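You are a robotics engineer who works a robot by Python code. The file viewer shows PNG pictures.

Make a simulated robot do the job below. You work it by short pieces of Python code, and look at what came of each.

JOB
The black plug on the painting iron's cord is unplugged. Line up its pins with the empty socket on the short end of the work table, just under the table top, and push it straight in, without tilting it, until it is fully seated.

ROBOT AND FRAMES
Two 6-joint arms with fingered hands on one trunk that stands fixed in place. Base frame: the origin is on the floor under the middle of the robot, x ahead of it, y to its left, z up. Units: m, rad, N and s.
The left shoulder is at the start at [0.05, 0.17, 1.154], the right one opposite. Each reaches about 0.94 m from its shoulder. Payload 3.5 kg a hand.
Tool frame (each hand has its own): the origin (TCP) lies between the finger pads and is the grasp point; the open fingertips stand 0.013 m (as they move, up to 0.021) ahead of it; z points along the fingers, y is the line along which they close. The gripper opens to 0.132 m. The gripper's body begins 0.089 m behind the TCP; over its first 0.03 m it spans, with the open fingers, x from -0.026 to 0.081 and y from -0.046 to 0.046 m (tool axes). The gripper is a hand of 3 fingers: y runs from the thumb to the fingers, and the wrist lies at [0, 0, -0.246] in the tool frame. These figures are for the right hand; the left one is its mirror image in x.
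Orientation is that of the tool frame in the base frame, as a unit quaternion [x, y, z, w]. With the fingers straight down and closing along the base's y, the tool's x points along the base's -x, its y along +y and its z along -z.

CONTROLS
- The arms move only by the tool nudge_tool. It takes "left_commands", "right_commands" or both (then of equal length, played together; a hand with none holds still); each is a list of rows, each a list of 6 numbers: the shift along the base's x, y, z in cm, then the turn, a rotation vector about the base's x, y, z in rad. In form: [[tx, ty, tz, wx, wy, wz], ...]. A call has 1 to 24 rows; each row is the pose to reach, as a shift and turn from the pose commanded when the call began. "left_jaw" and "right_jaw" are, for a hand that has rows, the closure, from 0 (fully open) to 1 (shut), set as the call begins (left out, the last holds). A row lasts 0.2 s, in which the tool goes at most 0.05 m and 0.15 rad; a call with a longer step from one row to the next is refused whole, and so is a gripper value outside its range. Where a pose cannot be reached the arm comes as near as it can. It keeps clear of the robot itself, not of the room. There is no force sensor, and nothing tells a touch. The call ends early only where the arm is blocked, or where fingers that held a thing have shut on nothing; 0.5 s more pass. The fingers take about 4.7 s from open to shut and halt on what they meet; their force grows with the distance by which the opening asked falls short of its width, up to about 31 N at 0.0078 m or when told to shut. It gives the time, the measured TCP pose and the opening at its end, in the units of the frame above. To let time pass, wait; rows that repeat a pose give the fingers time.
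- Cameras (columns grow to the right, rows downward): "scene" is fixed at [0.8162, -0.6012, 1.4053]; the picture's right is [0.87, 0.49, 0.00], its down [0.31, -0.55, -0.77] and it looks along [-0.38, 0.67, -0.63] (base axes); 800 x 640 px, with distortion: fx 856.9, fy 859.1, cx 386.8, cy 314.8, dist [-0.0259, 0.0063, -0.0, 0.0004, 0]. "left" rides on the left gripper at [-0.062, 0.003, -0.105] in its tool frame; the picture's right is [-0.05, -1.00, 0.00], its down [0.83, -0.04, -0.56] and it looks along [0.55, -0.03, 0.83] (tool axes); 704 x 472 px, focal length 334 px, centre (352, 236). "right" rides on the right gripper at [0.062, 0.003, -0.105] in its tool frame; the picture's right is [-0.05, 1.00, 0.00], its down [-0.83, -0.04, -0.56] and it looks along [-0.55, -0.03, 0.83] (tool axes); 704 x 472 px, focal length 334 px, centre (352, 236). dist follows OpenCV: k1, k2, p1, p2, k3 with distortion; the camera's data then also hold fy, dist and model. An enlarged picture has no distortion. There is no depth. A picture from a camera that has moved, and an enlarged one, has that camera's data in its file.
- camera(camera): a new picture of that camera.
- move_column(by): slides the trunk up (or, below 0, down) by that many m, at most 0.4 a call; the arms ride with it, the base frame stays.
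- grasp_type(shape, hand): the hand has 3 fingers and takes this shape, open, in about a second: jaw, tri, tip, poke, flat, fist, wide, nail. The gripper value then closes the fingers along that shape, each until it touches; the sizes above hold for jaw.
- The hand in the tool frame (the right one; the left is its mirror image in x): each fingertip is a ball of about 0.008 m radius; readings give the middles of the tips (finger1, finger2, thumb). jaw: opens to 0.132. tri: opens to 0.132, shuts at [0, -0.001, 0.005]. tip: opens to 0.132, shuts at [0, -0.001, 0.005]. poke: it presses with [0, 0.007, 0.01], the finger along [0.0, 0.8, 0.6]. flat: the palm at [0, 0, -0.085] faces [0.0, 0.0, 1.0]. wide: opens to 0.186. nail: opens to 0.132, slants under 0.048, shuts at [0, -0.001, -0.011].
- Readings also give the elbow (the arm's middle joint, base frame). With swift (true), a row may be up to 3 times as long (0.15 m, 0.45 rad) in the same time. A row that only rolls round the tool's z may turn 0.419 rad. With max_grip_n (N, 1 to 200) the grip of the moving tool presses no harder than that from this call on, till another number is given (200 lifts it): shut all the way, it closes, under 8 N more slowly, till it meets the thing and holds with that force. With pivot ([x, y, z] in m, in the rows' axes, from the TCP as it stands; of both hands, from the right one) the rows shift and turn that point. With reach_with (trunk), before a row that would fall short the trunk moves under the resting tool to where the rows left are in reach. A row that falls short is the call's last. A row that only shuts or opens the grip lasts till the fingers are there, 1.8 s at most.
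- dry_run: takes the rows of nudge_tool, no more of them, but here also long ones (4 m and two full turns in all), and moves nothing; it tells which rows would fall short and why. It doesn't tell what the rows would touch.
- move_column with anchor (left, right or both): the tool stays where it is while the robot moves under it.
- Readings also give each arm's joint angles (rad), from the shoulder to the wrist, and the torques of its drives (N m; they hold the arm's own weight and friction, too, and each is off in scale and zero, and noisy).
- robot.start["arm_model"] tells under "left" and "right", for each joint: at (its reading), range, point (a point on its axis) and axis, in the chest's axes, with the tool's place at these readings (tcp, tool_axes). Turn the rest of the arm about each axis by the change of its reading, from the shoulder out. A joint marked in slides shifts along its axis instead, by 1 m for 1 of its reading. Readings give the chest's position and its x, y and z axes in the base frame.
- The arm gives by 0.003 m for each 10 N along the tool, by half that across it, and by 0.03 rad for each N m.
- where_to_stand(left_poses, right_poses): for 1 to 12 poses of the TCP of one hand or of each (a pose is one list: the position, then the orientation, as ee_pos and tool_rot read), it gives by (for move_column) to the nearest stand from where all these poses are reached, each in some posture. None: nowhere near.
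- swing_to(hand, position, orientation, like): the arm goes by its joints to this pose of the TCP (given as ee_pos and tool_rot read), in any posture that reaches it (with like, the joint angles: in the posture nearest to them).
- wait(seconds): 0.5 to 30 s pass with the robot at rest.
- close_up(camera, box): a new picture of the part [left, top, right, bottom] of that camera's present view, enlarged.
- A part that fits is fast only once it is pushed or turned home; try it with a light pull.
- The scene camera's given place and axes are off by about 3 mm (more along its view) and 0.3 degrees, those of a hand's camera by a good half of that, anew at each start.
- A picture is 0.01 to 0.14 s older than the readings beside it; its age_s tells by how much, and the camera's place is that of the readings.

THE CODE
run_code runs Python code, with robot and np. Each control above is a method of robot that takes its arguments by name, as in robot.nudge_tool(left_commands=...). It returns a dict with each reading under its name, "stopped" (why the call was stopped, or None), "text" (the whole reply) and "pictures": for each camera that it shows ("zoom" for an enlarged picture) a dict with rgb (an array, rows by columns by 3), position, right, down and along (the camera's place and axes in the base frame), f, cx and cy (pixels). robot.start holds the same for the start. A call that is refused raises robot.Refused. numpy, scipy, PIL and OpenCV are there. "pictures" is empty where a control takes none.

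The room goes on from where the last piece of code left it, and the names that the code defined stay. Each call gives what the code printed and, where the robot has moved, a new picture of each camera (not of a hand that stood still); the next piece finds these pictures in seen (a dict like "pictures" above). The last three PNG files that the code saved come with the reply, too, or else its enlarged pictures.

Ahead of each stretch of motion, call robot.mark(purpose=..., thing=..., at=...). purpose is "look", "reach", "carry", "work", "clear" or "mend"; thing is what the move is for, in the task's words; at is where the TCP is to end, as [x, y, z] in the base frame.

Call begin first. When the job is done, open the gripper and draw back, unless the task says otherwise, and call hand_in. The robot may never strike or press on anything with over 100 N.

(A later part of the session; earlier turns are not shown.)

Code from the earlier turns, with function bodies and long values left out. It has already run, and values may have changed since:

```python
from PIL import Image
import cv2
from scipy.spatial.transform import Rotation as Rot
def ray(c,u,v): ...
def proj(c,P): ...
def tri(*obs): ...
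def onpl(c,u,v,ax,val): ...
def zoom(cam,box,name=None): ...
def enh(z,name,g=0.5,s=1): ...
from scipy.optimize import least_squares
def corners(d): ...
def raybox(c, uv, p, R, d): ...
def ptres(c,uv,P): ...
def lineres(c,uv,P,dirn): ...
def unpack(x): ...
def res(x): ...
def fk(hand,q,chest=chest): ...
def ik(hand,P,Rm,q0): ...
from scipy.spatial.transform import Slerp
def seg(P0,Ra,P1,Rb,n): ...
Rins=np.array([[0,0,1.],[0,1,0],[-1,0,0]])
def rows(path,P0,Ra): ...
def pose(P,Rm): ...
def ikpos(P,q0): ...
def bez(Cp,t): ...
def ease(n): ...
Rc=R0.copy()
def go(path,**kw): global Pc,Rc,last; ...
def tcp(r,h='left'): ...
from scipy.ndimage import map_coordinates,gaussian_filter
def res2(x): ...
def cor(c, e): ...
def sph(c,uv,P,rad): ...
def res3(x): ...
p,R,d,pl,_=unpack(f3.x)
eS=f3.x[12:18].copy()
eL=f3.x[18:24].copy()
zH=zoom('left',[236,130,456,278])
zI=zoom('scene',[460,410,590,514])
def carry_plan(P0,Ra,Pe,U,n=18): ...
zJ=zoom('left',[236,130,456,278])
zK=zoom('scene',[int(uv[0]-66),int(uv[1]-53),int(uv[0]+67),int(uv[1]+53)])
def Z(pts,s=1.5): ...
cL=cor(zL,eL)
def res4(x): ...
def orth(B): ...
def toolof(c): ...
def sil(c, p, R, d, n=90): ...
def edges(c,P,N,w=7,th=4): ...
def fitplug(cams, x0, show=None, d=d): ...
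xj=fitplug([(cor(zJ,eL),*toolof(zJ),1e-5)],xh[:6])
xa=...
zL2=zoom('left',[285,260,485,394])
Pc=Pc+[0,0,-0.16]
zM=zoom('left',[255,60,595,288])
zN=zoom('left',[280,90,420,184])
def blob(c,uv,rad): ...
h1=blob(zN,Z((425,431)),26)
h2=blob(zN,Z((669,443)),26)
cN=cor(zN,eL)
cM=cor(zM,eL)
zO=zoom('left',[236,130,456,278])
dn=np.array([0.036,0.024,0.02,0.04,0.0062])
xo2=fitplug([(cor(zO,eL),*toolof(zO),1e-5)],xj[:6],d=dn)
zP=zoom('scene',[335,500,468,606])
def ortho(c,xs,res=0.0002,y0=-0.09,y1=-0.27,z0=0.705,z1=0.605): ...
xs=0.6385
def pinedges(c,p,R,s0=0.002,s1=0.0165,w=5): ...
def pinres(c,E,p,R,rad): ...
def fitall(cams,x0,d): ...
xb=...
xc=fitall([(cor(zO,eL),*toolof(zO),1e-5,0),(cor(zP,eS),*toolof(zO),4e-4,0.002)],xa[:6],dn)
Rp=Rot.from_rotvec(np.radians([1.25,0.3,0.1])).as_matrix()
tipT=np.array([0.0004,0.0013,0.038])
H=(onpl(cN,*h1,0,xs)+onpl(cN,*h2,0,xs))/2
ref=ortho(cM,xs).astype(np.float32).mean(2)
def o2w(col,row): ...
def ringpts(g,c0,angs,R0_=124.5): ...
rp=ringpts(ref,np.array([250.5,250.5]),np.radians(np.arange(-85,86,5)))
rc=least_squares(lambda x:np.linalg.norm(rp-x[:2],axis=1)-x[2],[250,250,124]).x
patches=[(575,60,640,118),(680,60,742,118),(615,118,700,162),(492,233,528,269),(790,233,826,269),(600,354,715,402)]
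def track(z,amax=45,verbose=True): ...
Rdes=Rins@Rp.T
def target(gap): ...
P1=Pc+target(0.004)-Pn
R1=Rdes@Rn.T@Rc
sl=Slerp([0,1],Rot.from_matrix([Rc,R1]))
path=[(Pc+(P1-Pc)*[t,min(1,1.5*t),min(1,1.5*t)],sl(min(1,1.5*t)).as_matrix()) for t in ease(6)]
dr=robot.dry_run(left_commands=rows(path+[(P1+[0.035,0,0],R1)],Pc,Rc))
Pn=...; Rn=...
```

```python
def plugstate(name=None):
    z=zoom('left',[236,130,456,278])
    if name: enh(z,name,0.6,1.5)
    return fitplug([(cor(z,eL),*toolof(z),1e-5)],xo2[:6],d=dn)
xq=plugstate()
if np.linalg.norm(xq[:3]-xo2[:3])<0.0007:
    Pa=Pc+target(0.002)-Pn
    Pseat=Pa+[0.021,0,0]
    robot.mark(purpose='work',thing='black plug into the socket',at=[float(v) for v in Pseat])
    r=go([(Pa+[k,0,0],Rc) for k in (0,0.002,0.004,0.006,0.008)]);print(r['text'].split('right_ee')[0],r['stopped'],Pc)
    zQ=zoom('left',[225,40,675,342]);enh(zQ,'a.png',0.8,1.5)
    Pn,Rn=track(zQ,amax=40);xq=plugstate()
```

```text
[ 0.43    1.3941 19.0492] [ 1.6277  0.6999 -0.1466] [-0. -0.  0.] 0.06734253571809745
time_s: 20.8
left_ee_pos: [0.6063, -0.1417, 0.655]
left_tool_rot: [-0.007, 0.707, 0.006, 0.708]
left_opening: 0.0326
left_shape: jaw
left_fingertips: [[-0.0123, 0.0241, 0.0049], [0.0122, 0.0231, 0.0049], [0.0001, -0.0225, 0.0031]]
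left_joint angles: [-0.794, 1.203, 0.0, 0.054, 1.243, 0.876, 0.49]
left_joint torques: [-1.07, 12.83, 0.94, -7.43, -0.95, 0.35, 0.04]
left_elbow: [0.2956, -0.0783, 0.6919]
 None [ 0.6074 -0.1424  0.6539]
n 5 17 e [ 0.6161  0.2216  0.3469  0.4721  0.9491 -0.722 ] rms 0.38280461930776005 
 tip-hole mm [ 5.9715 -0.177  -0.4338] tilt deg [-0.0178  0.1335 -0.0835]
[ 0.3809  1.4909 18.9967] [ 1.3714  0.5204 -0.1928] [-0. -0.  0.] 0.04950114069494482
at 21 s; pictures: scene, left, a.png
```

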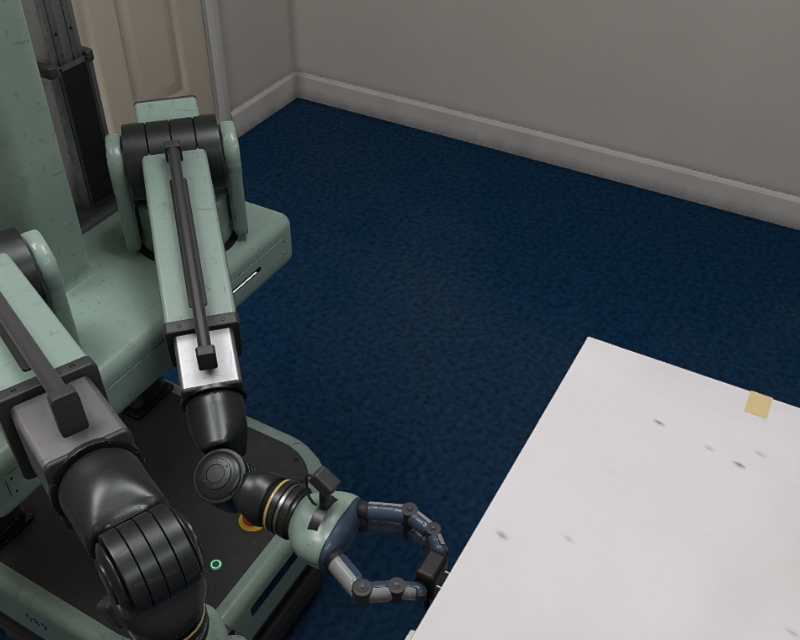

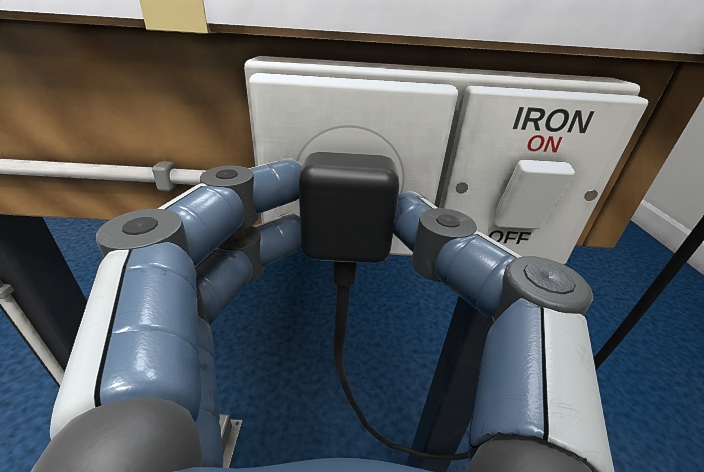

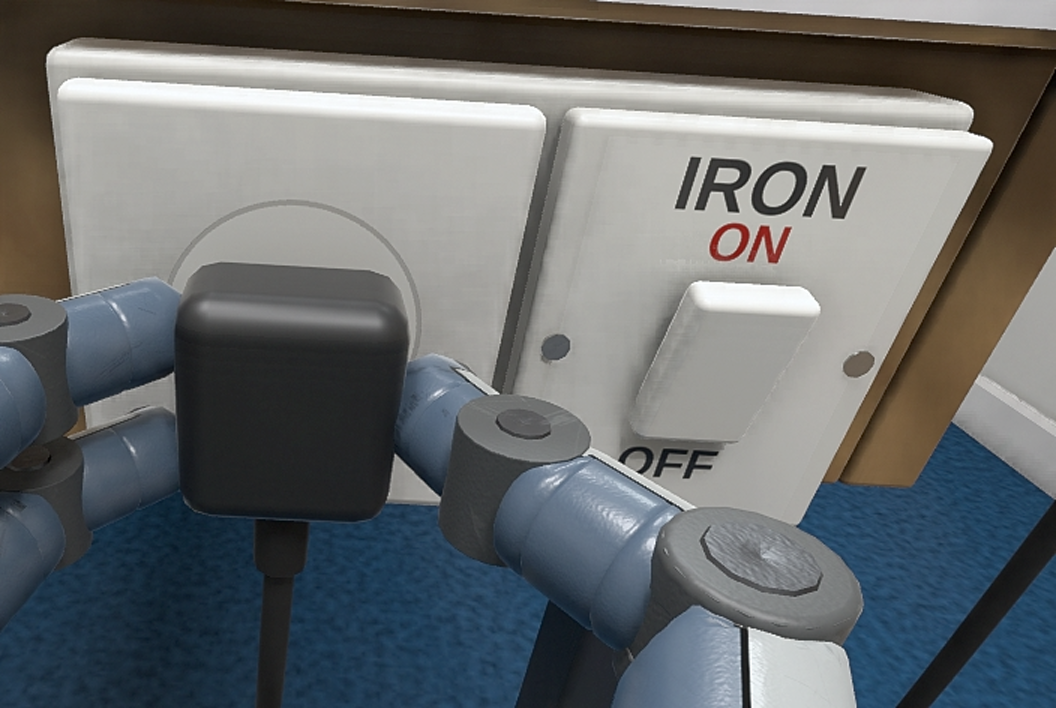

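```python
Pb=Pc.copy()
r=go([(Pb+[k,0,0],Rc) for k in (0.0025,0.005,0.0075,0.010,0.012,0.014,0.0155,0.017)]);print(r['text'].split('right_ee')[0],r['stopped'],Pc)
zQ=zoom('left',[215,40,695,362]);enh(zQ,'a.png',0.8,1.5)
Pn,Rn=track(zQ,amax=30);xq=plugstate()
zR=zoom('scene',[370,520,503,626]);enh(zR,'b.png',0.6)
```

```text
time_s: 22.7
left_ee_pos: [0.6166, -0.1404, 0.656]
left_tool_rot: [-0.007, 0.706, 0.006, 0.708]
left_opening: 0.0328
left_shape: jaw
left_fingertips: [[-0.0124, 0.0234, 0.0052], [0.0119, 0.0231, 0.0042], [0.0001, -0.0225, 0.0031]]
left_joint angles: [-0.777, 1.208, 0.0, 0.061, 1.236, 0.859, 0.49]
left_joint torques: [3.55, 14.44, 0.75, 3.31, -1.37, 0.02, 0.1]
left_elbow: [0.3039, -0.0811, 0.6866]
 None [ 0.6244 -0.1424  0.6539]
n 5 13 e [ 0.4122  0.1547 -0.2152  2.2822 -0.2111 -0.82  ] rms 0.4756121716138126 
 tip-hole mm [16.8089 -0.3185 -0.5107] tilt deg [-0.0576  0.0692 -0.2113]
[ 0.7612  1.6453 18.0411] [ 1.0493  2.3004 -0.0048] [-0. -0.  0.] 0.0950354147404937
at 23 s; pictures: scene, left, a.png, b.png
```

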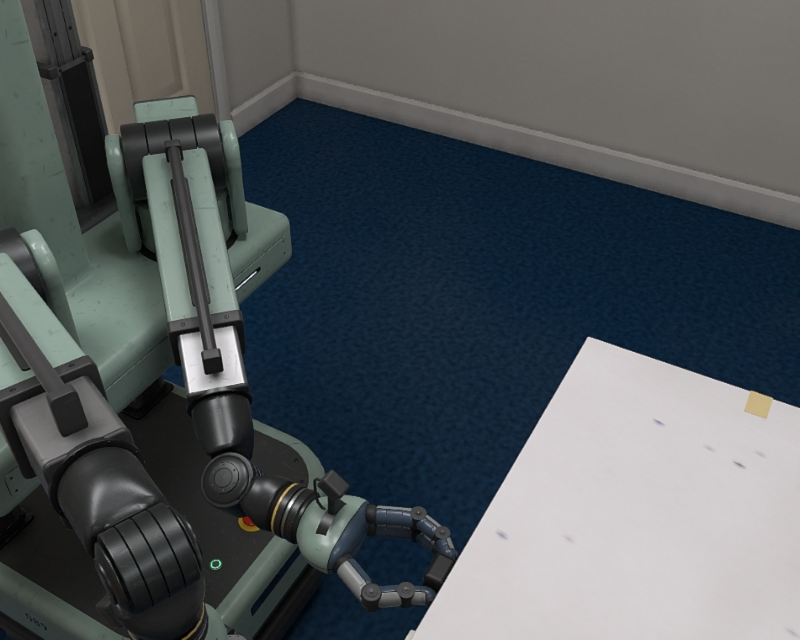

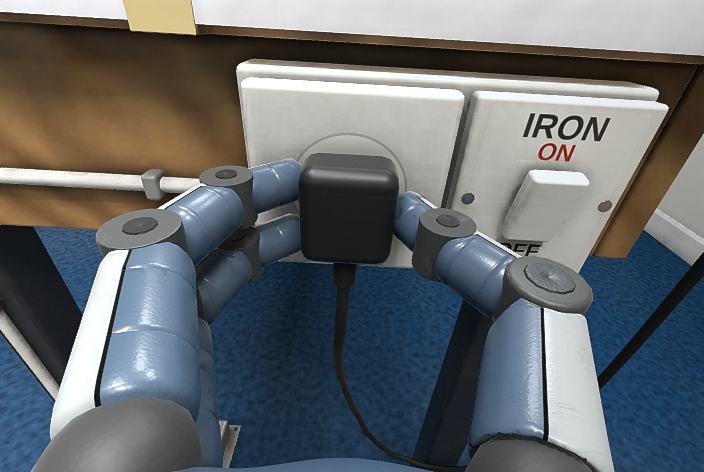

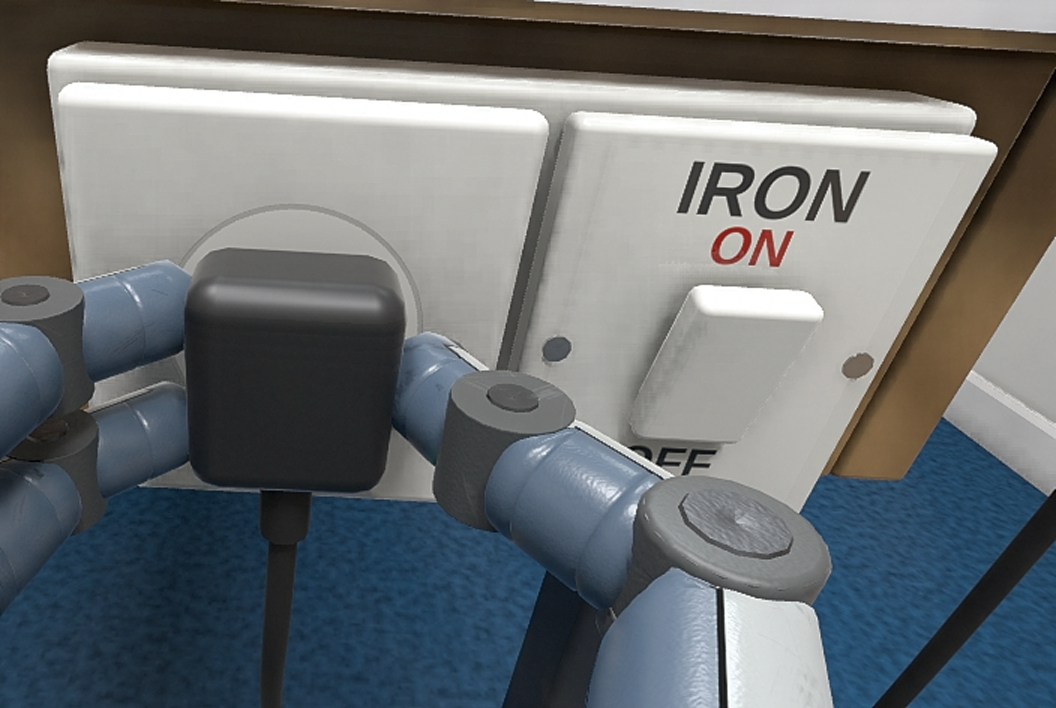

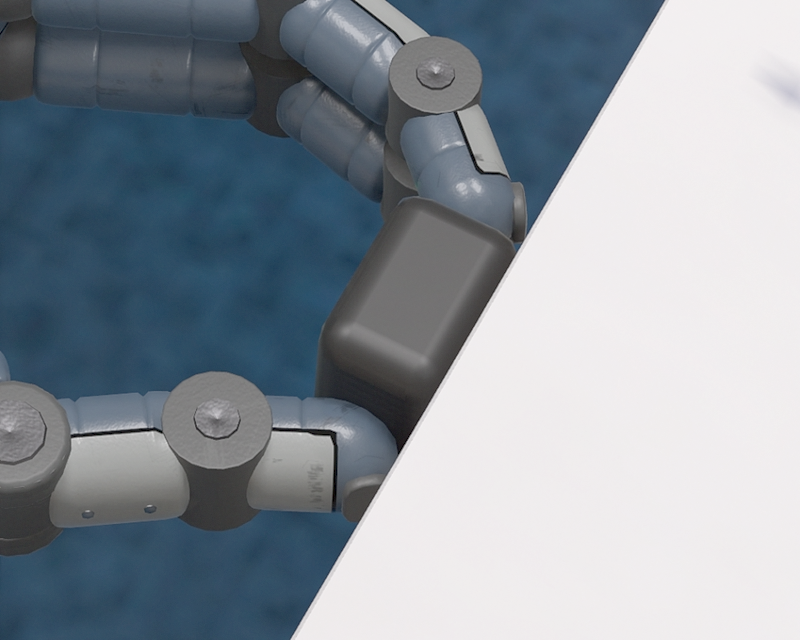

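```python
def state():
    global Pn,Rn,xq,zQ
    zQ=zoom('left',[215,40,695,362]);enh(zQ,'a.png',0.8,1.5)
    Pn,Rn=track(zQ,amax=30);xq=plugstate()
    print('face - socket mm',(Pn+Rn@xq[:3]-H)*1000)
Pb=Pc.copy()
r=go([(Pb+[k,0,k*0.05],Rc) for k in (0.002,0.004,0.0055,0.0065)]);print(r['text'].split('right_ee')[0],r['stopped'],Pc)
state()
zR2=zoom('scene',[370,520,503,626]);enh(zR2,'b.png',0.6)
```

```text
time_s: 23.7
left_ee_pos: [0.6218, -0.1414, 0.6547]
left_tool_rot: [-0.006, 0.707, 0.006, 0.707]
left_opening: 0.0331
left_shape: jaw
left_fingertips: [[-0.0124, 0.0235, 0.0054], [0.0113, 0.0244, 0.0043], [0.0005, -0.0219, 0.0035]]
left_joint angles: [-0.768, 1.211, 0.0, 0.065, 1.232, 0.85, 0.49]
left_joint torques: [4.14, 15.9, 0.94, 5.31, -1.53, 0.07, 0.08]
left_elbow: [0.3066, -0.0791, 0.6921]
 None [ 0.6309 -0.1424  0.6543]
n 5 13 e [ 0.8239 -0.167   0.6965  1.6304 -0.0537  0.2155] rms 0.49892044392426704 
 tip-hole mm [21.9439 -0.5628 -0.648 ] tilt deg [-0.0122  0.0776 -0.1253]
[ 0.8417  2.0254 17.8613] [1.3364 2.3415 0.099 ] [-0. -0.  0.] 0.08399892116760466
face - socket mm [ 1.7968 -0.2338 -1.1688]
at 24 s; pictures: scene, left, a.png, b.png
```

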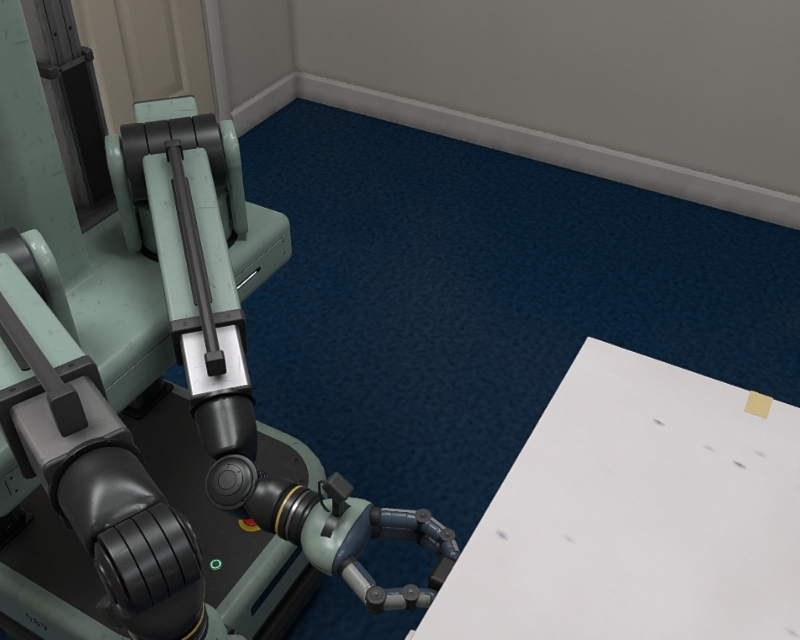

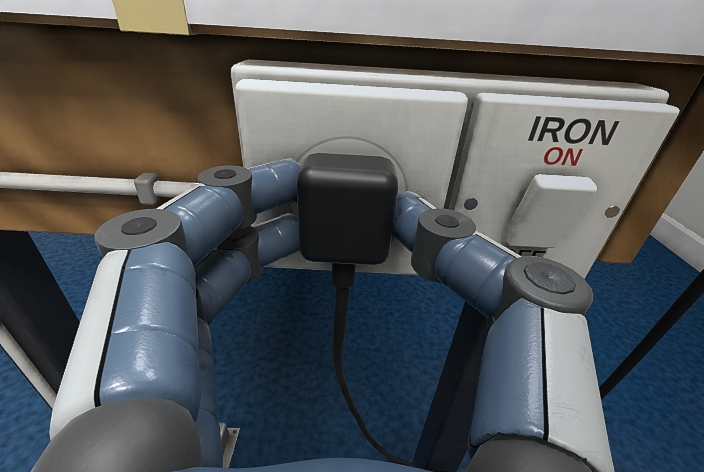

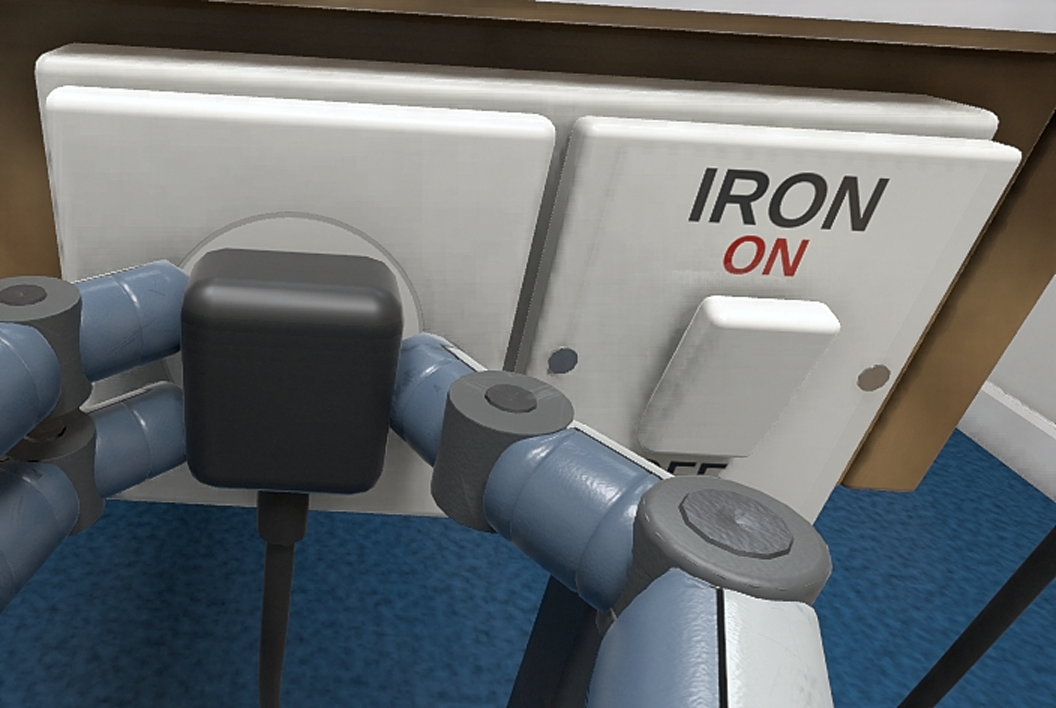

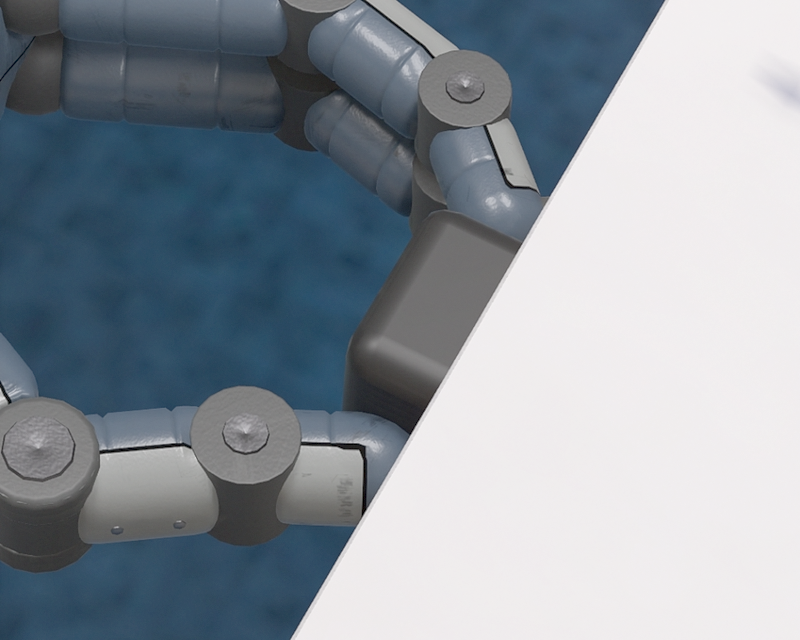

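```python
Pb=Pc.copy()
r=go([(Pb+[k,0,0],Rc) for k in (0.002,0.0035,0.004)]);print(r['text'].split('right_ee')[0],r['stopped'],Pc)
state()
zR3=zoom('scene',[370,520,503,626]);enh(zR3,'b.png',0.6)
def backx(z):
    # x of the plug's upper rear edge, from the scene camera
    c=cor(z,eS);im=z['rgb'].astype(float);b=gaussian_filter(im[...,2]-im[...,0],1);o=[]
    for v in range(272,318,3):
        row=b[v,335:460];th=(np.median(row[:8])+np.median(row[-15:]))/2;i=np.argmax(row<th)
        u=335+i-1+(row[i-1]-th)/(row[i-1]-row[i]);o.append(onpl(c,u,v,2,0.67)[0])
    return np.median(o)*1000
print([backx(z) for z in(zR,zR2,zR3)])
```

```text
time_s: 24.5
left_ee_pos: [0.6221, -0.143, 0.6552]
left_tool_rot: [-0.006, 0.707, 0.006, 0.708]
left_opening: 0.0337
left_shape: jaw
left_fingertips: [[-0.0116, 0.0237, 0.0029], [0.0113, 0.0244, 0.0043], [0.0005, -0.0219, 0.0035]]
left_joint angles: [-0.768, 1.211, 0.0, 0.066, 1.232, 0.852, 0.49]
left_joint torques: [5.93, 17.25, 0.82, 11.08, -1.52, -0.05, 0.06]
left_elbow: [0.3099, -0.0813, 0.69]
 None [ 0.6349 -0.1424  0.6543]
n 5 13 e [ 0.1317 -0.0905 -0.6628  1.8511  0.2557 -0.9698] rms 0.41091204652471475 
 tip-hole mm [22.6638 -0.9728 -0.7445] tilt deg [-0.0117 -0.0237 -0.0512]
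[ 0.7572  2.4696 17.2934] [1.5034 2.0016 0.0527] [-0. -0.  0.] 0.07905454931677447
face - socket mm [ 1.9396 -0.2375 -1.2205]
[np.float64(610.0961787976172), np.float64(615.1871105357801), np.float64(615.2869785016894)]
at 25 s; pictures: scene, left, a.png, b.png
```

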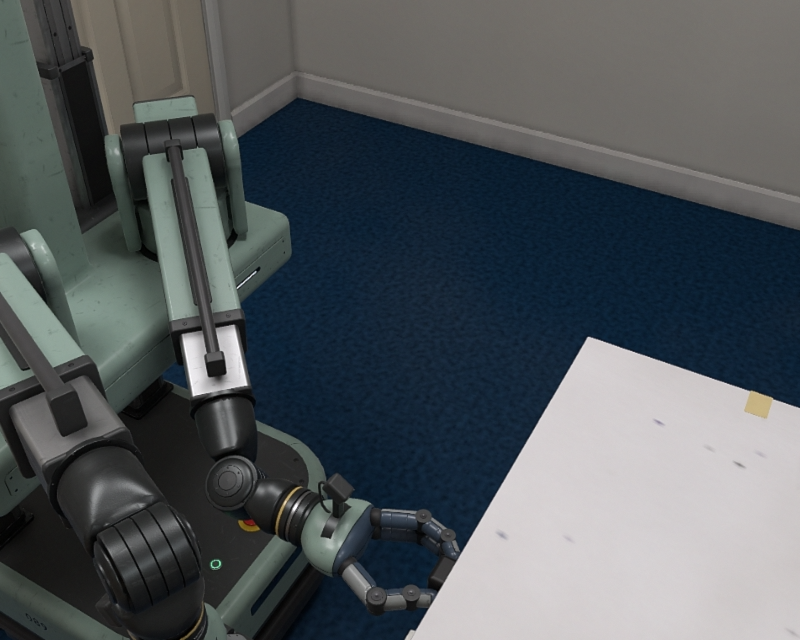

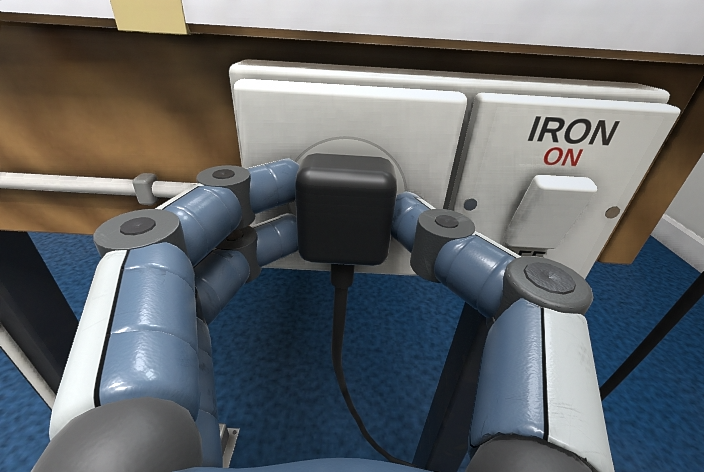

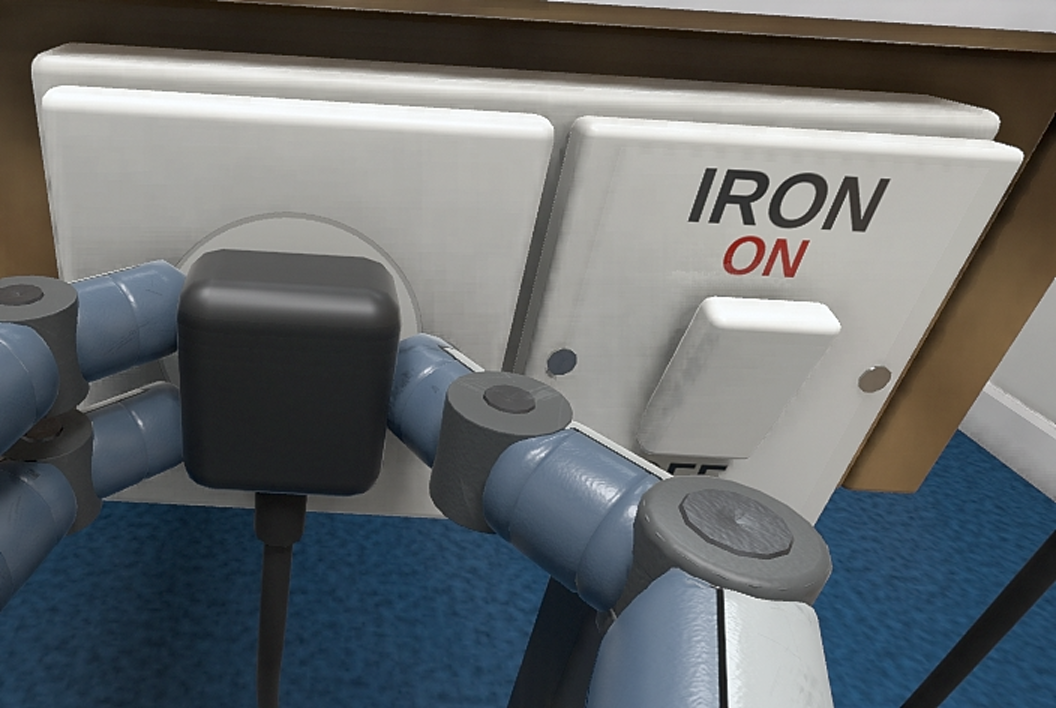

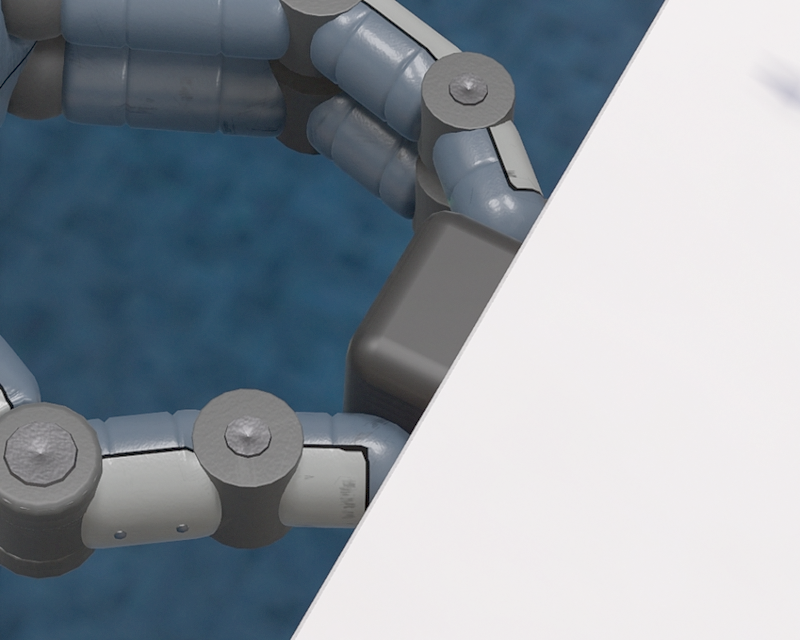

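```python
Pb=Pc.copy()
robot.mark(purpose='work',thing='black plug, light pull to check its seat',at=[0.621,float(Pb[1]),float(Pb[2])])
r=go([(np.array([x,Pb[1],Pb[2]]),Rc) for x in (0.630,0.625,0.6222,0.621)]);print(r['text'].split('right_ee')[0],r['stopped'],Pc)
state()
zR4=zoom('scene',[370,520,503,626]);enh(zR4,'b.png',0.6);print(backx(zR4))
```

```text
time_s: 25.5
left_ee_pos: [0.6217, -0.1429, 0.6558]
left_tool_rot: [-0.008, 0.706, 0.007, 0.708]
left_opening: 0.0332
left_shape: jaw
left_fingertips: [[-0.0125, 0.024, 0.0056], [0.0113, 0.0244, 0.0043], [0.0005, -0.0219, 0.0035]]
left_joint angles: [-0.773, 1.21, 0.0, 0.065, 1.234, 0.855, 0.49]
left_joint torques: [-0.82, 12.15, 0.6, -9.97, -1.02, 0.68, 0.11]
left_elbow: [0.3075, -0.0823, 0.6925]
 None [ 0.621  -0.1424  0.6543]
n 5 13 e [ 1.094   1.8617  0.3271  1.9167  0.2118 -2.2922] rms 0.730050778873383 
 tip-hole mm [21.1899 -0.7074 -0.9081] tilt deg [-0.0505  0.1946 -0.0168]
[ 0.693   2.2253 18.7202] [1.3696 1.9476 0.2501] [-0. -0.  0.] 0.08725128352101219
face - socket mm [ 1.8953 -0.1982 -1.2382]
615.2882554885034
at 26 s; pictures: scene, left, a.png, b.png
```

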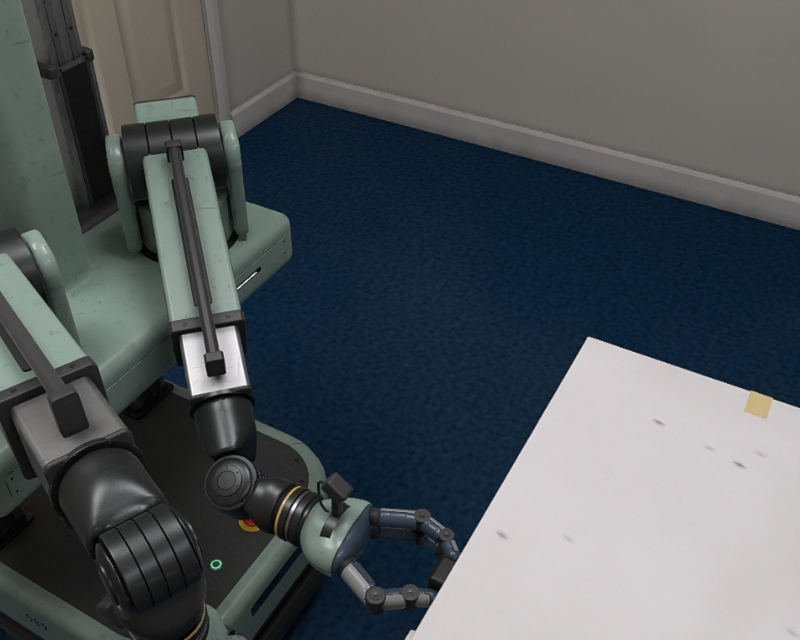

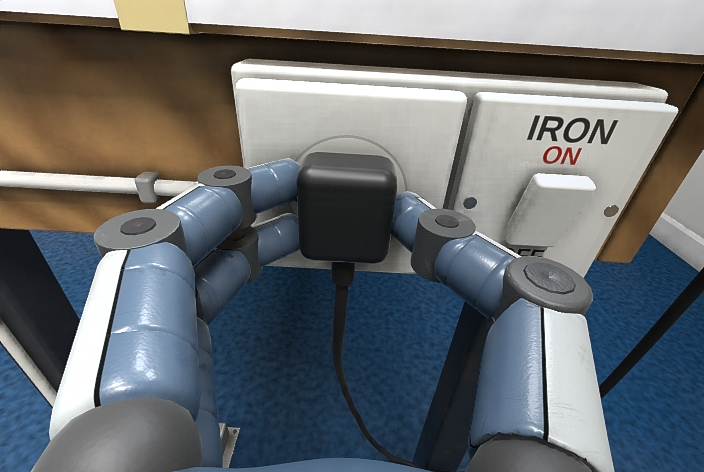

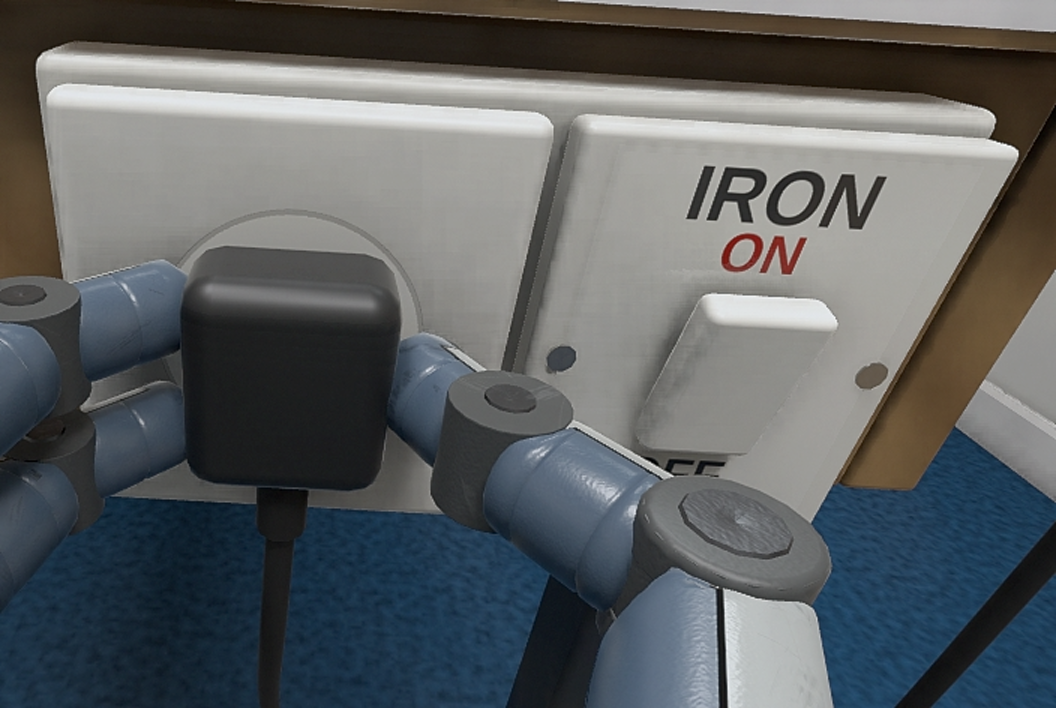

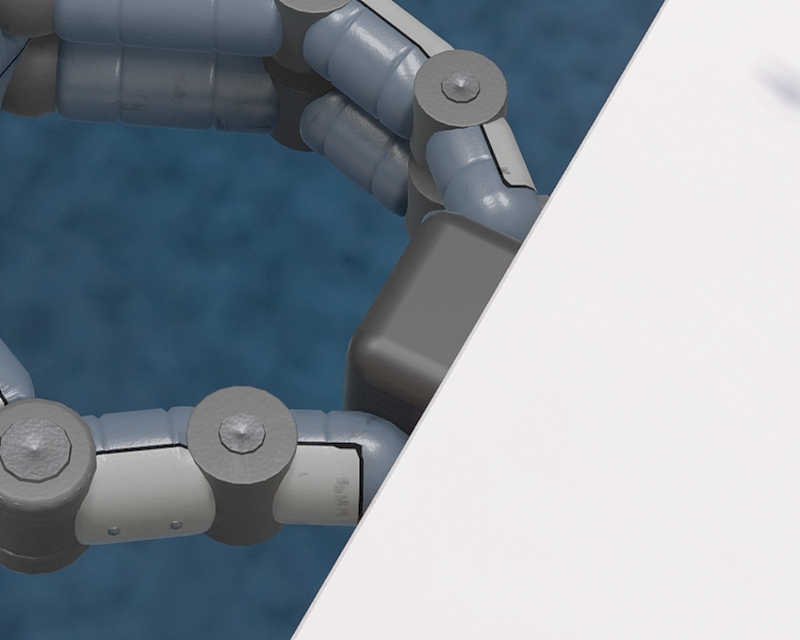

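```python
Pb=Pc.copy()
for xe in (0.54,0.545,0.55,0.557):
    Pe=np.array([xe,Pb[1],Pb[2]+0.003])
    path=[(Pb+(Pe-Pb)*t,Rc) for t in ease(6)]
    dr=robot.dry_run(left_commands=rows(path,Pc,Rc));print(xe,dr['text'].split('\n')[0])
    if dr['text'].startswith('every'): break
robot.mark(purpose='clear',thing='black plug',at=[float(v) for v in Pe])
r=go([(Pb,Rc)],left_jaw=0.55);print(r['left_opening'],r['stopped'])
if r['left_opening']>0.048:
    r=go(path);print(r['text'].split('right_ee')[0],r['stopped'])
zR5=zoom('scene',[370,520,503,626]);enh(zR5,'b.png',0.6);print(backx(zR5))
zS=zoom('left',[255,60,595,288]);enh(zS,'a.png',0.7,1.5)
Pn,Rn=toolof(zS)
zT=zoom('left',[280,95,420,189])
xf=fitplug([(cor(zT,eL),H,Rins,1e-5)],np.r_[0,0,0.001,0,0,0],show=['c.png'])
```

```text
0.54 every row is in reach
0.0594 None
time_s: 28.4
left_ee_pos: [0.5387, -0.1403, 0.6584]
left_tool_rot: [-0.007, 0.706, 0.006, 0.708]
left_opening: 0.0594
left_shape: jaw
left_fingertips: [[-0.0128, 0.038, 0.0057], [0.0119, 0.0391, 0.0046], [-0.0003, -0.0389, 0.004]]
left_joint angles: [-0.915, 1.173, 0.0, 0.012, 1.288, 0.991, 0.487]
left_joint torques: [-0.58, 11.13, 0.79, -9.41, -0.79, 0.44, 0.05]
left_elbow: [0.236, -0.0714, 0.6971]
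 None
615.2681366168339
[-0.2128  1.0797  1.4346] [ 0.0336 -3.0322  0.032 ] [-0. -0. -0.] 0.05261505952235268
at 28 s; pictures: scene, left, b.png, a.png, c.png
```

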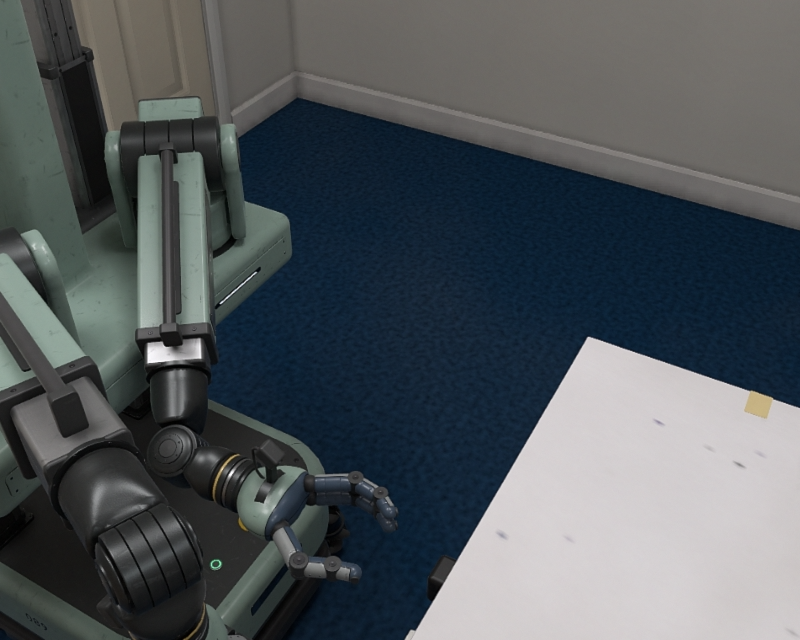

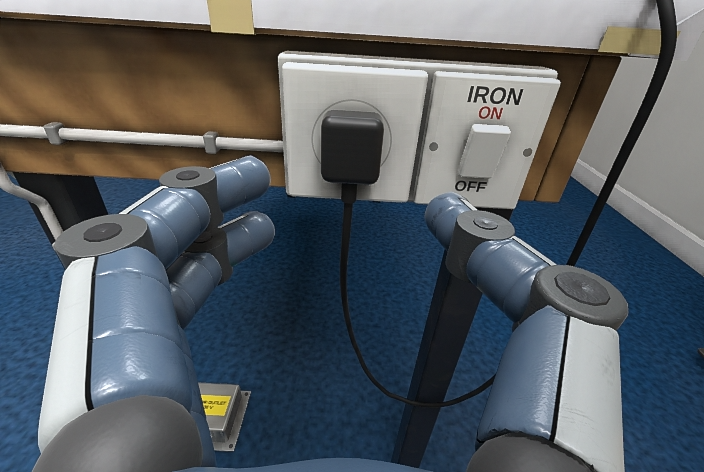

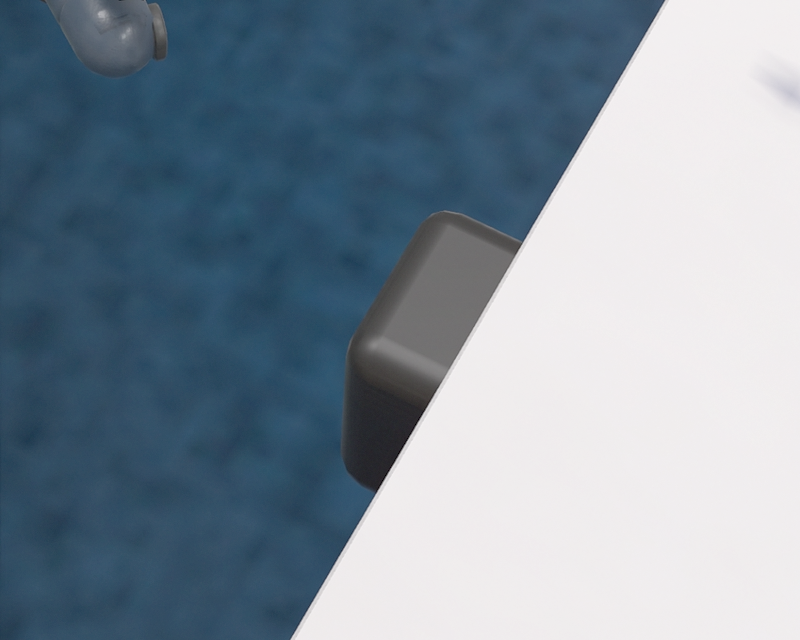

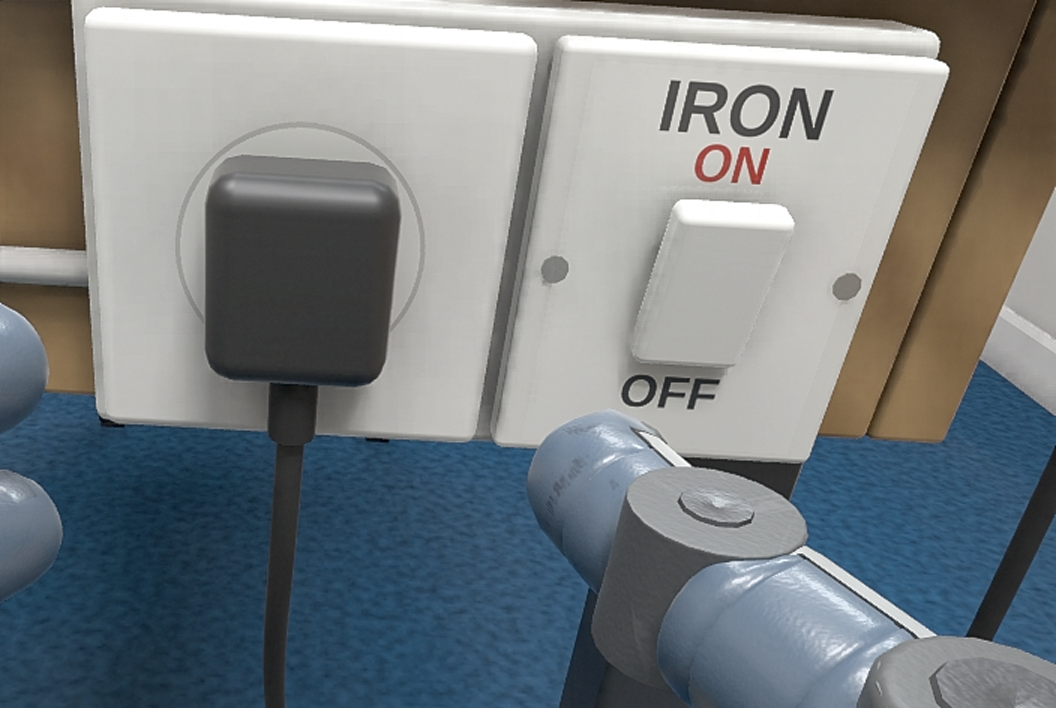

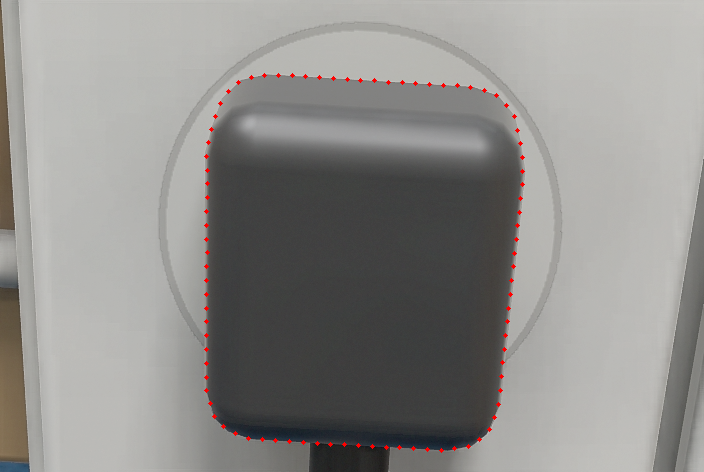

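```python
cs=cor(zR5,eS);ct=cor(zT,eL)
for dd in (d,dn):
    x=np.r_[0.001,0.001,0,np.zeros(3),0,-0.001,0]
    for it in range(3):
        Rm=Rot.from_rotvec(x[3:6]).as_matrix()@Rins
        P,N=sil(cs,H+x[:3]+x[6:],Rm,dd,160);k=P[:,0]<666-P[:,1]*375/640-22
        E1=edges(cs,P[k],N[k],w=[12,6,5][it],th=2.5);E2=edges(ct,*sil(ct,H+x[:3],Rm,dd,50),w=[14,6,5][it])
        def rs(x):
            Rm=Rot.from_rotvec(x[3:6]).as_matrix()@Rins
            return np.r_[raybox(cs,E1,H+x[:3]+x[6:],Rm,dd),raybox(ct,E2,H+x[:3],Rm,dd),x[6:]*100]
        x=least_squares(rs,x,x_scale=np.r_[[.001]*3,[.02]*3,[.001]*3],loss='cauchy',f_scale=0.2).x
    print(x[:3]*1000,np.degrees(x[3:6]),x[6:]*1000)
```

```text
[ 1.2012  1.0285 -0.2979] [ 0.1078  0.3119 -0.2255] [-1.09   -0.5981 -1.2134]
[ 1.7347  1.0457 -0.4016] [ 0.1364  0.5171 -0.1397] [-1.5261 -0.673  -0.9018]
at 28 s; pictures: none, as the robot has not moved
```

Request:
hand_in()

```text
Handed in.
```

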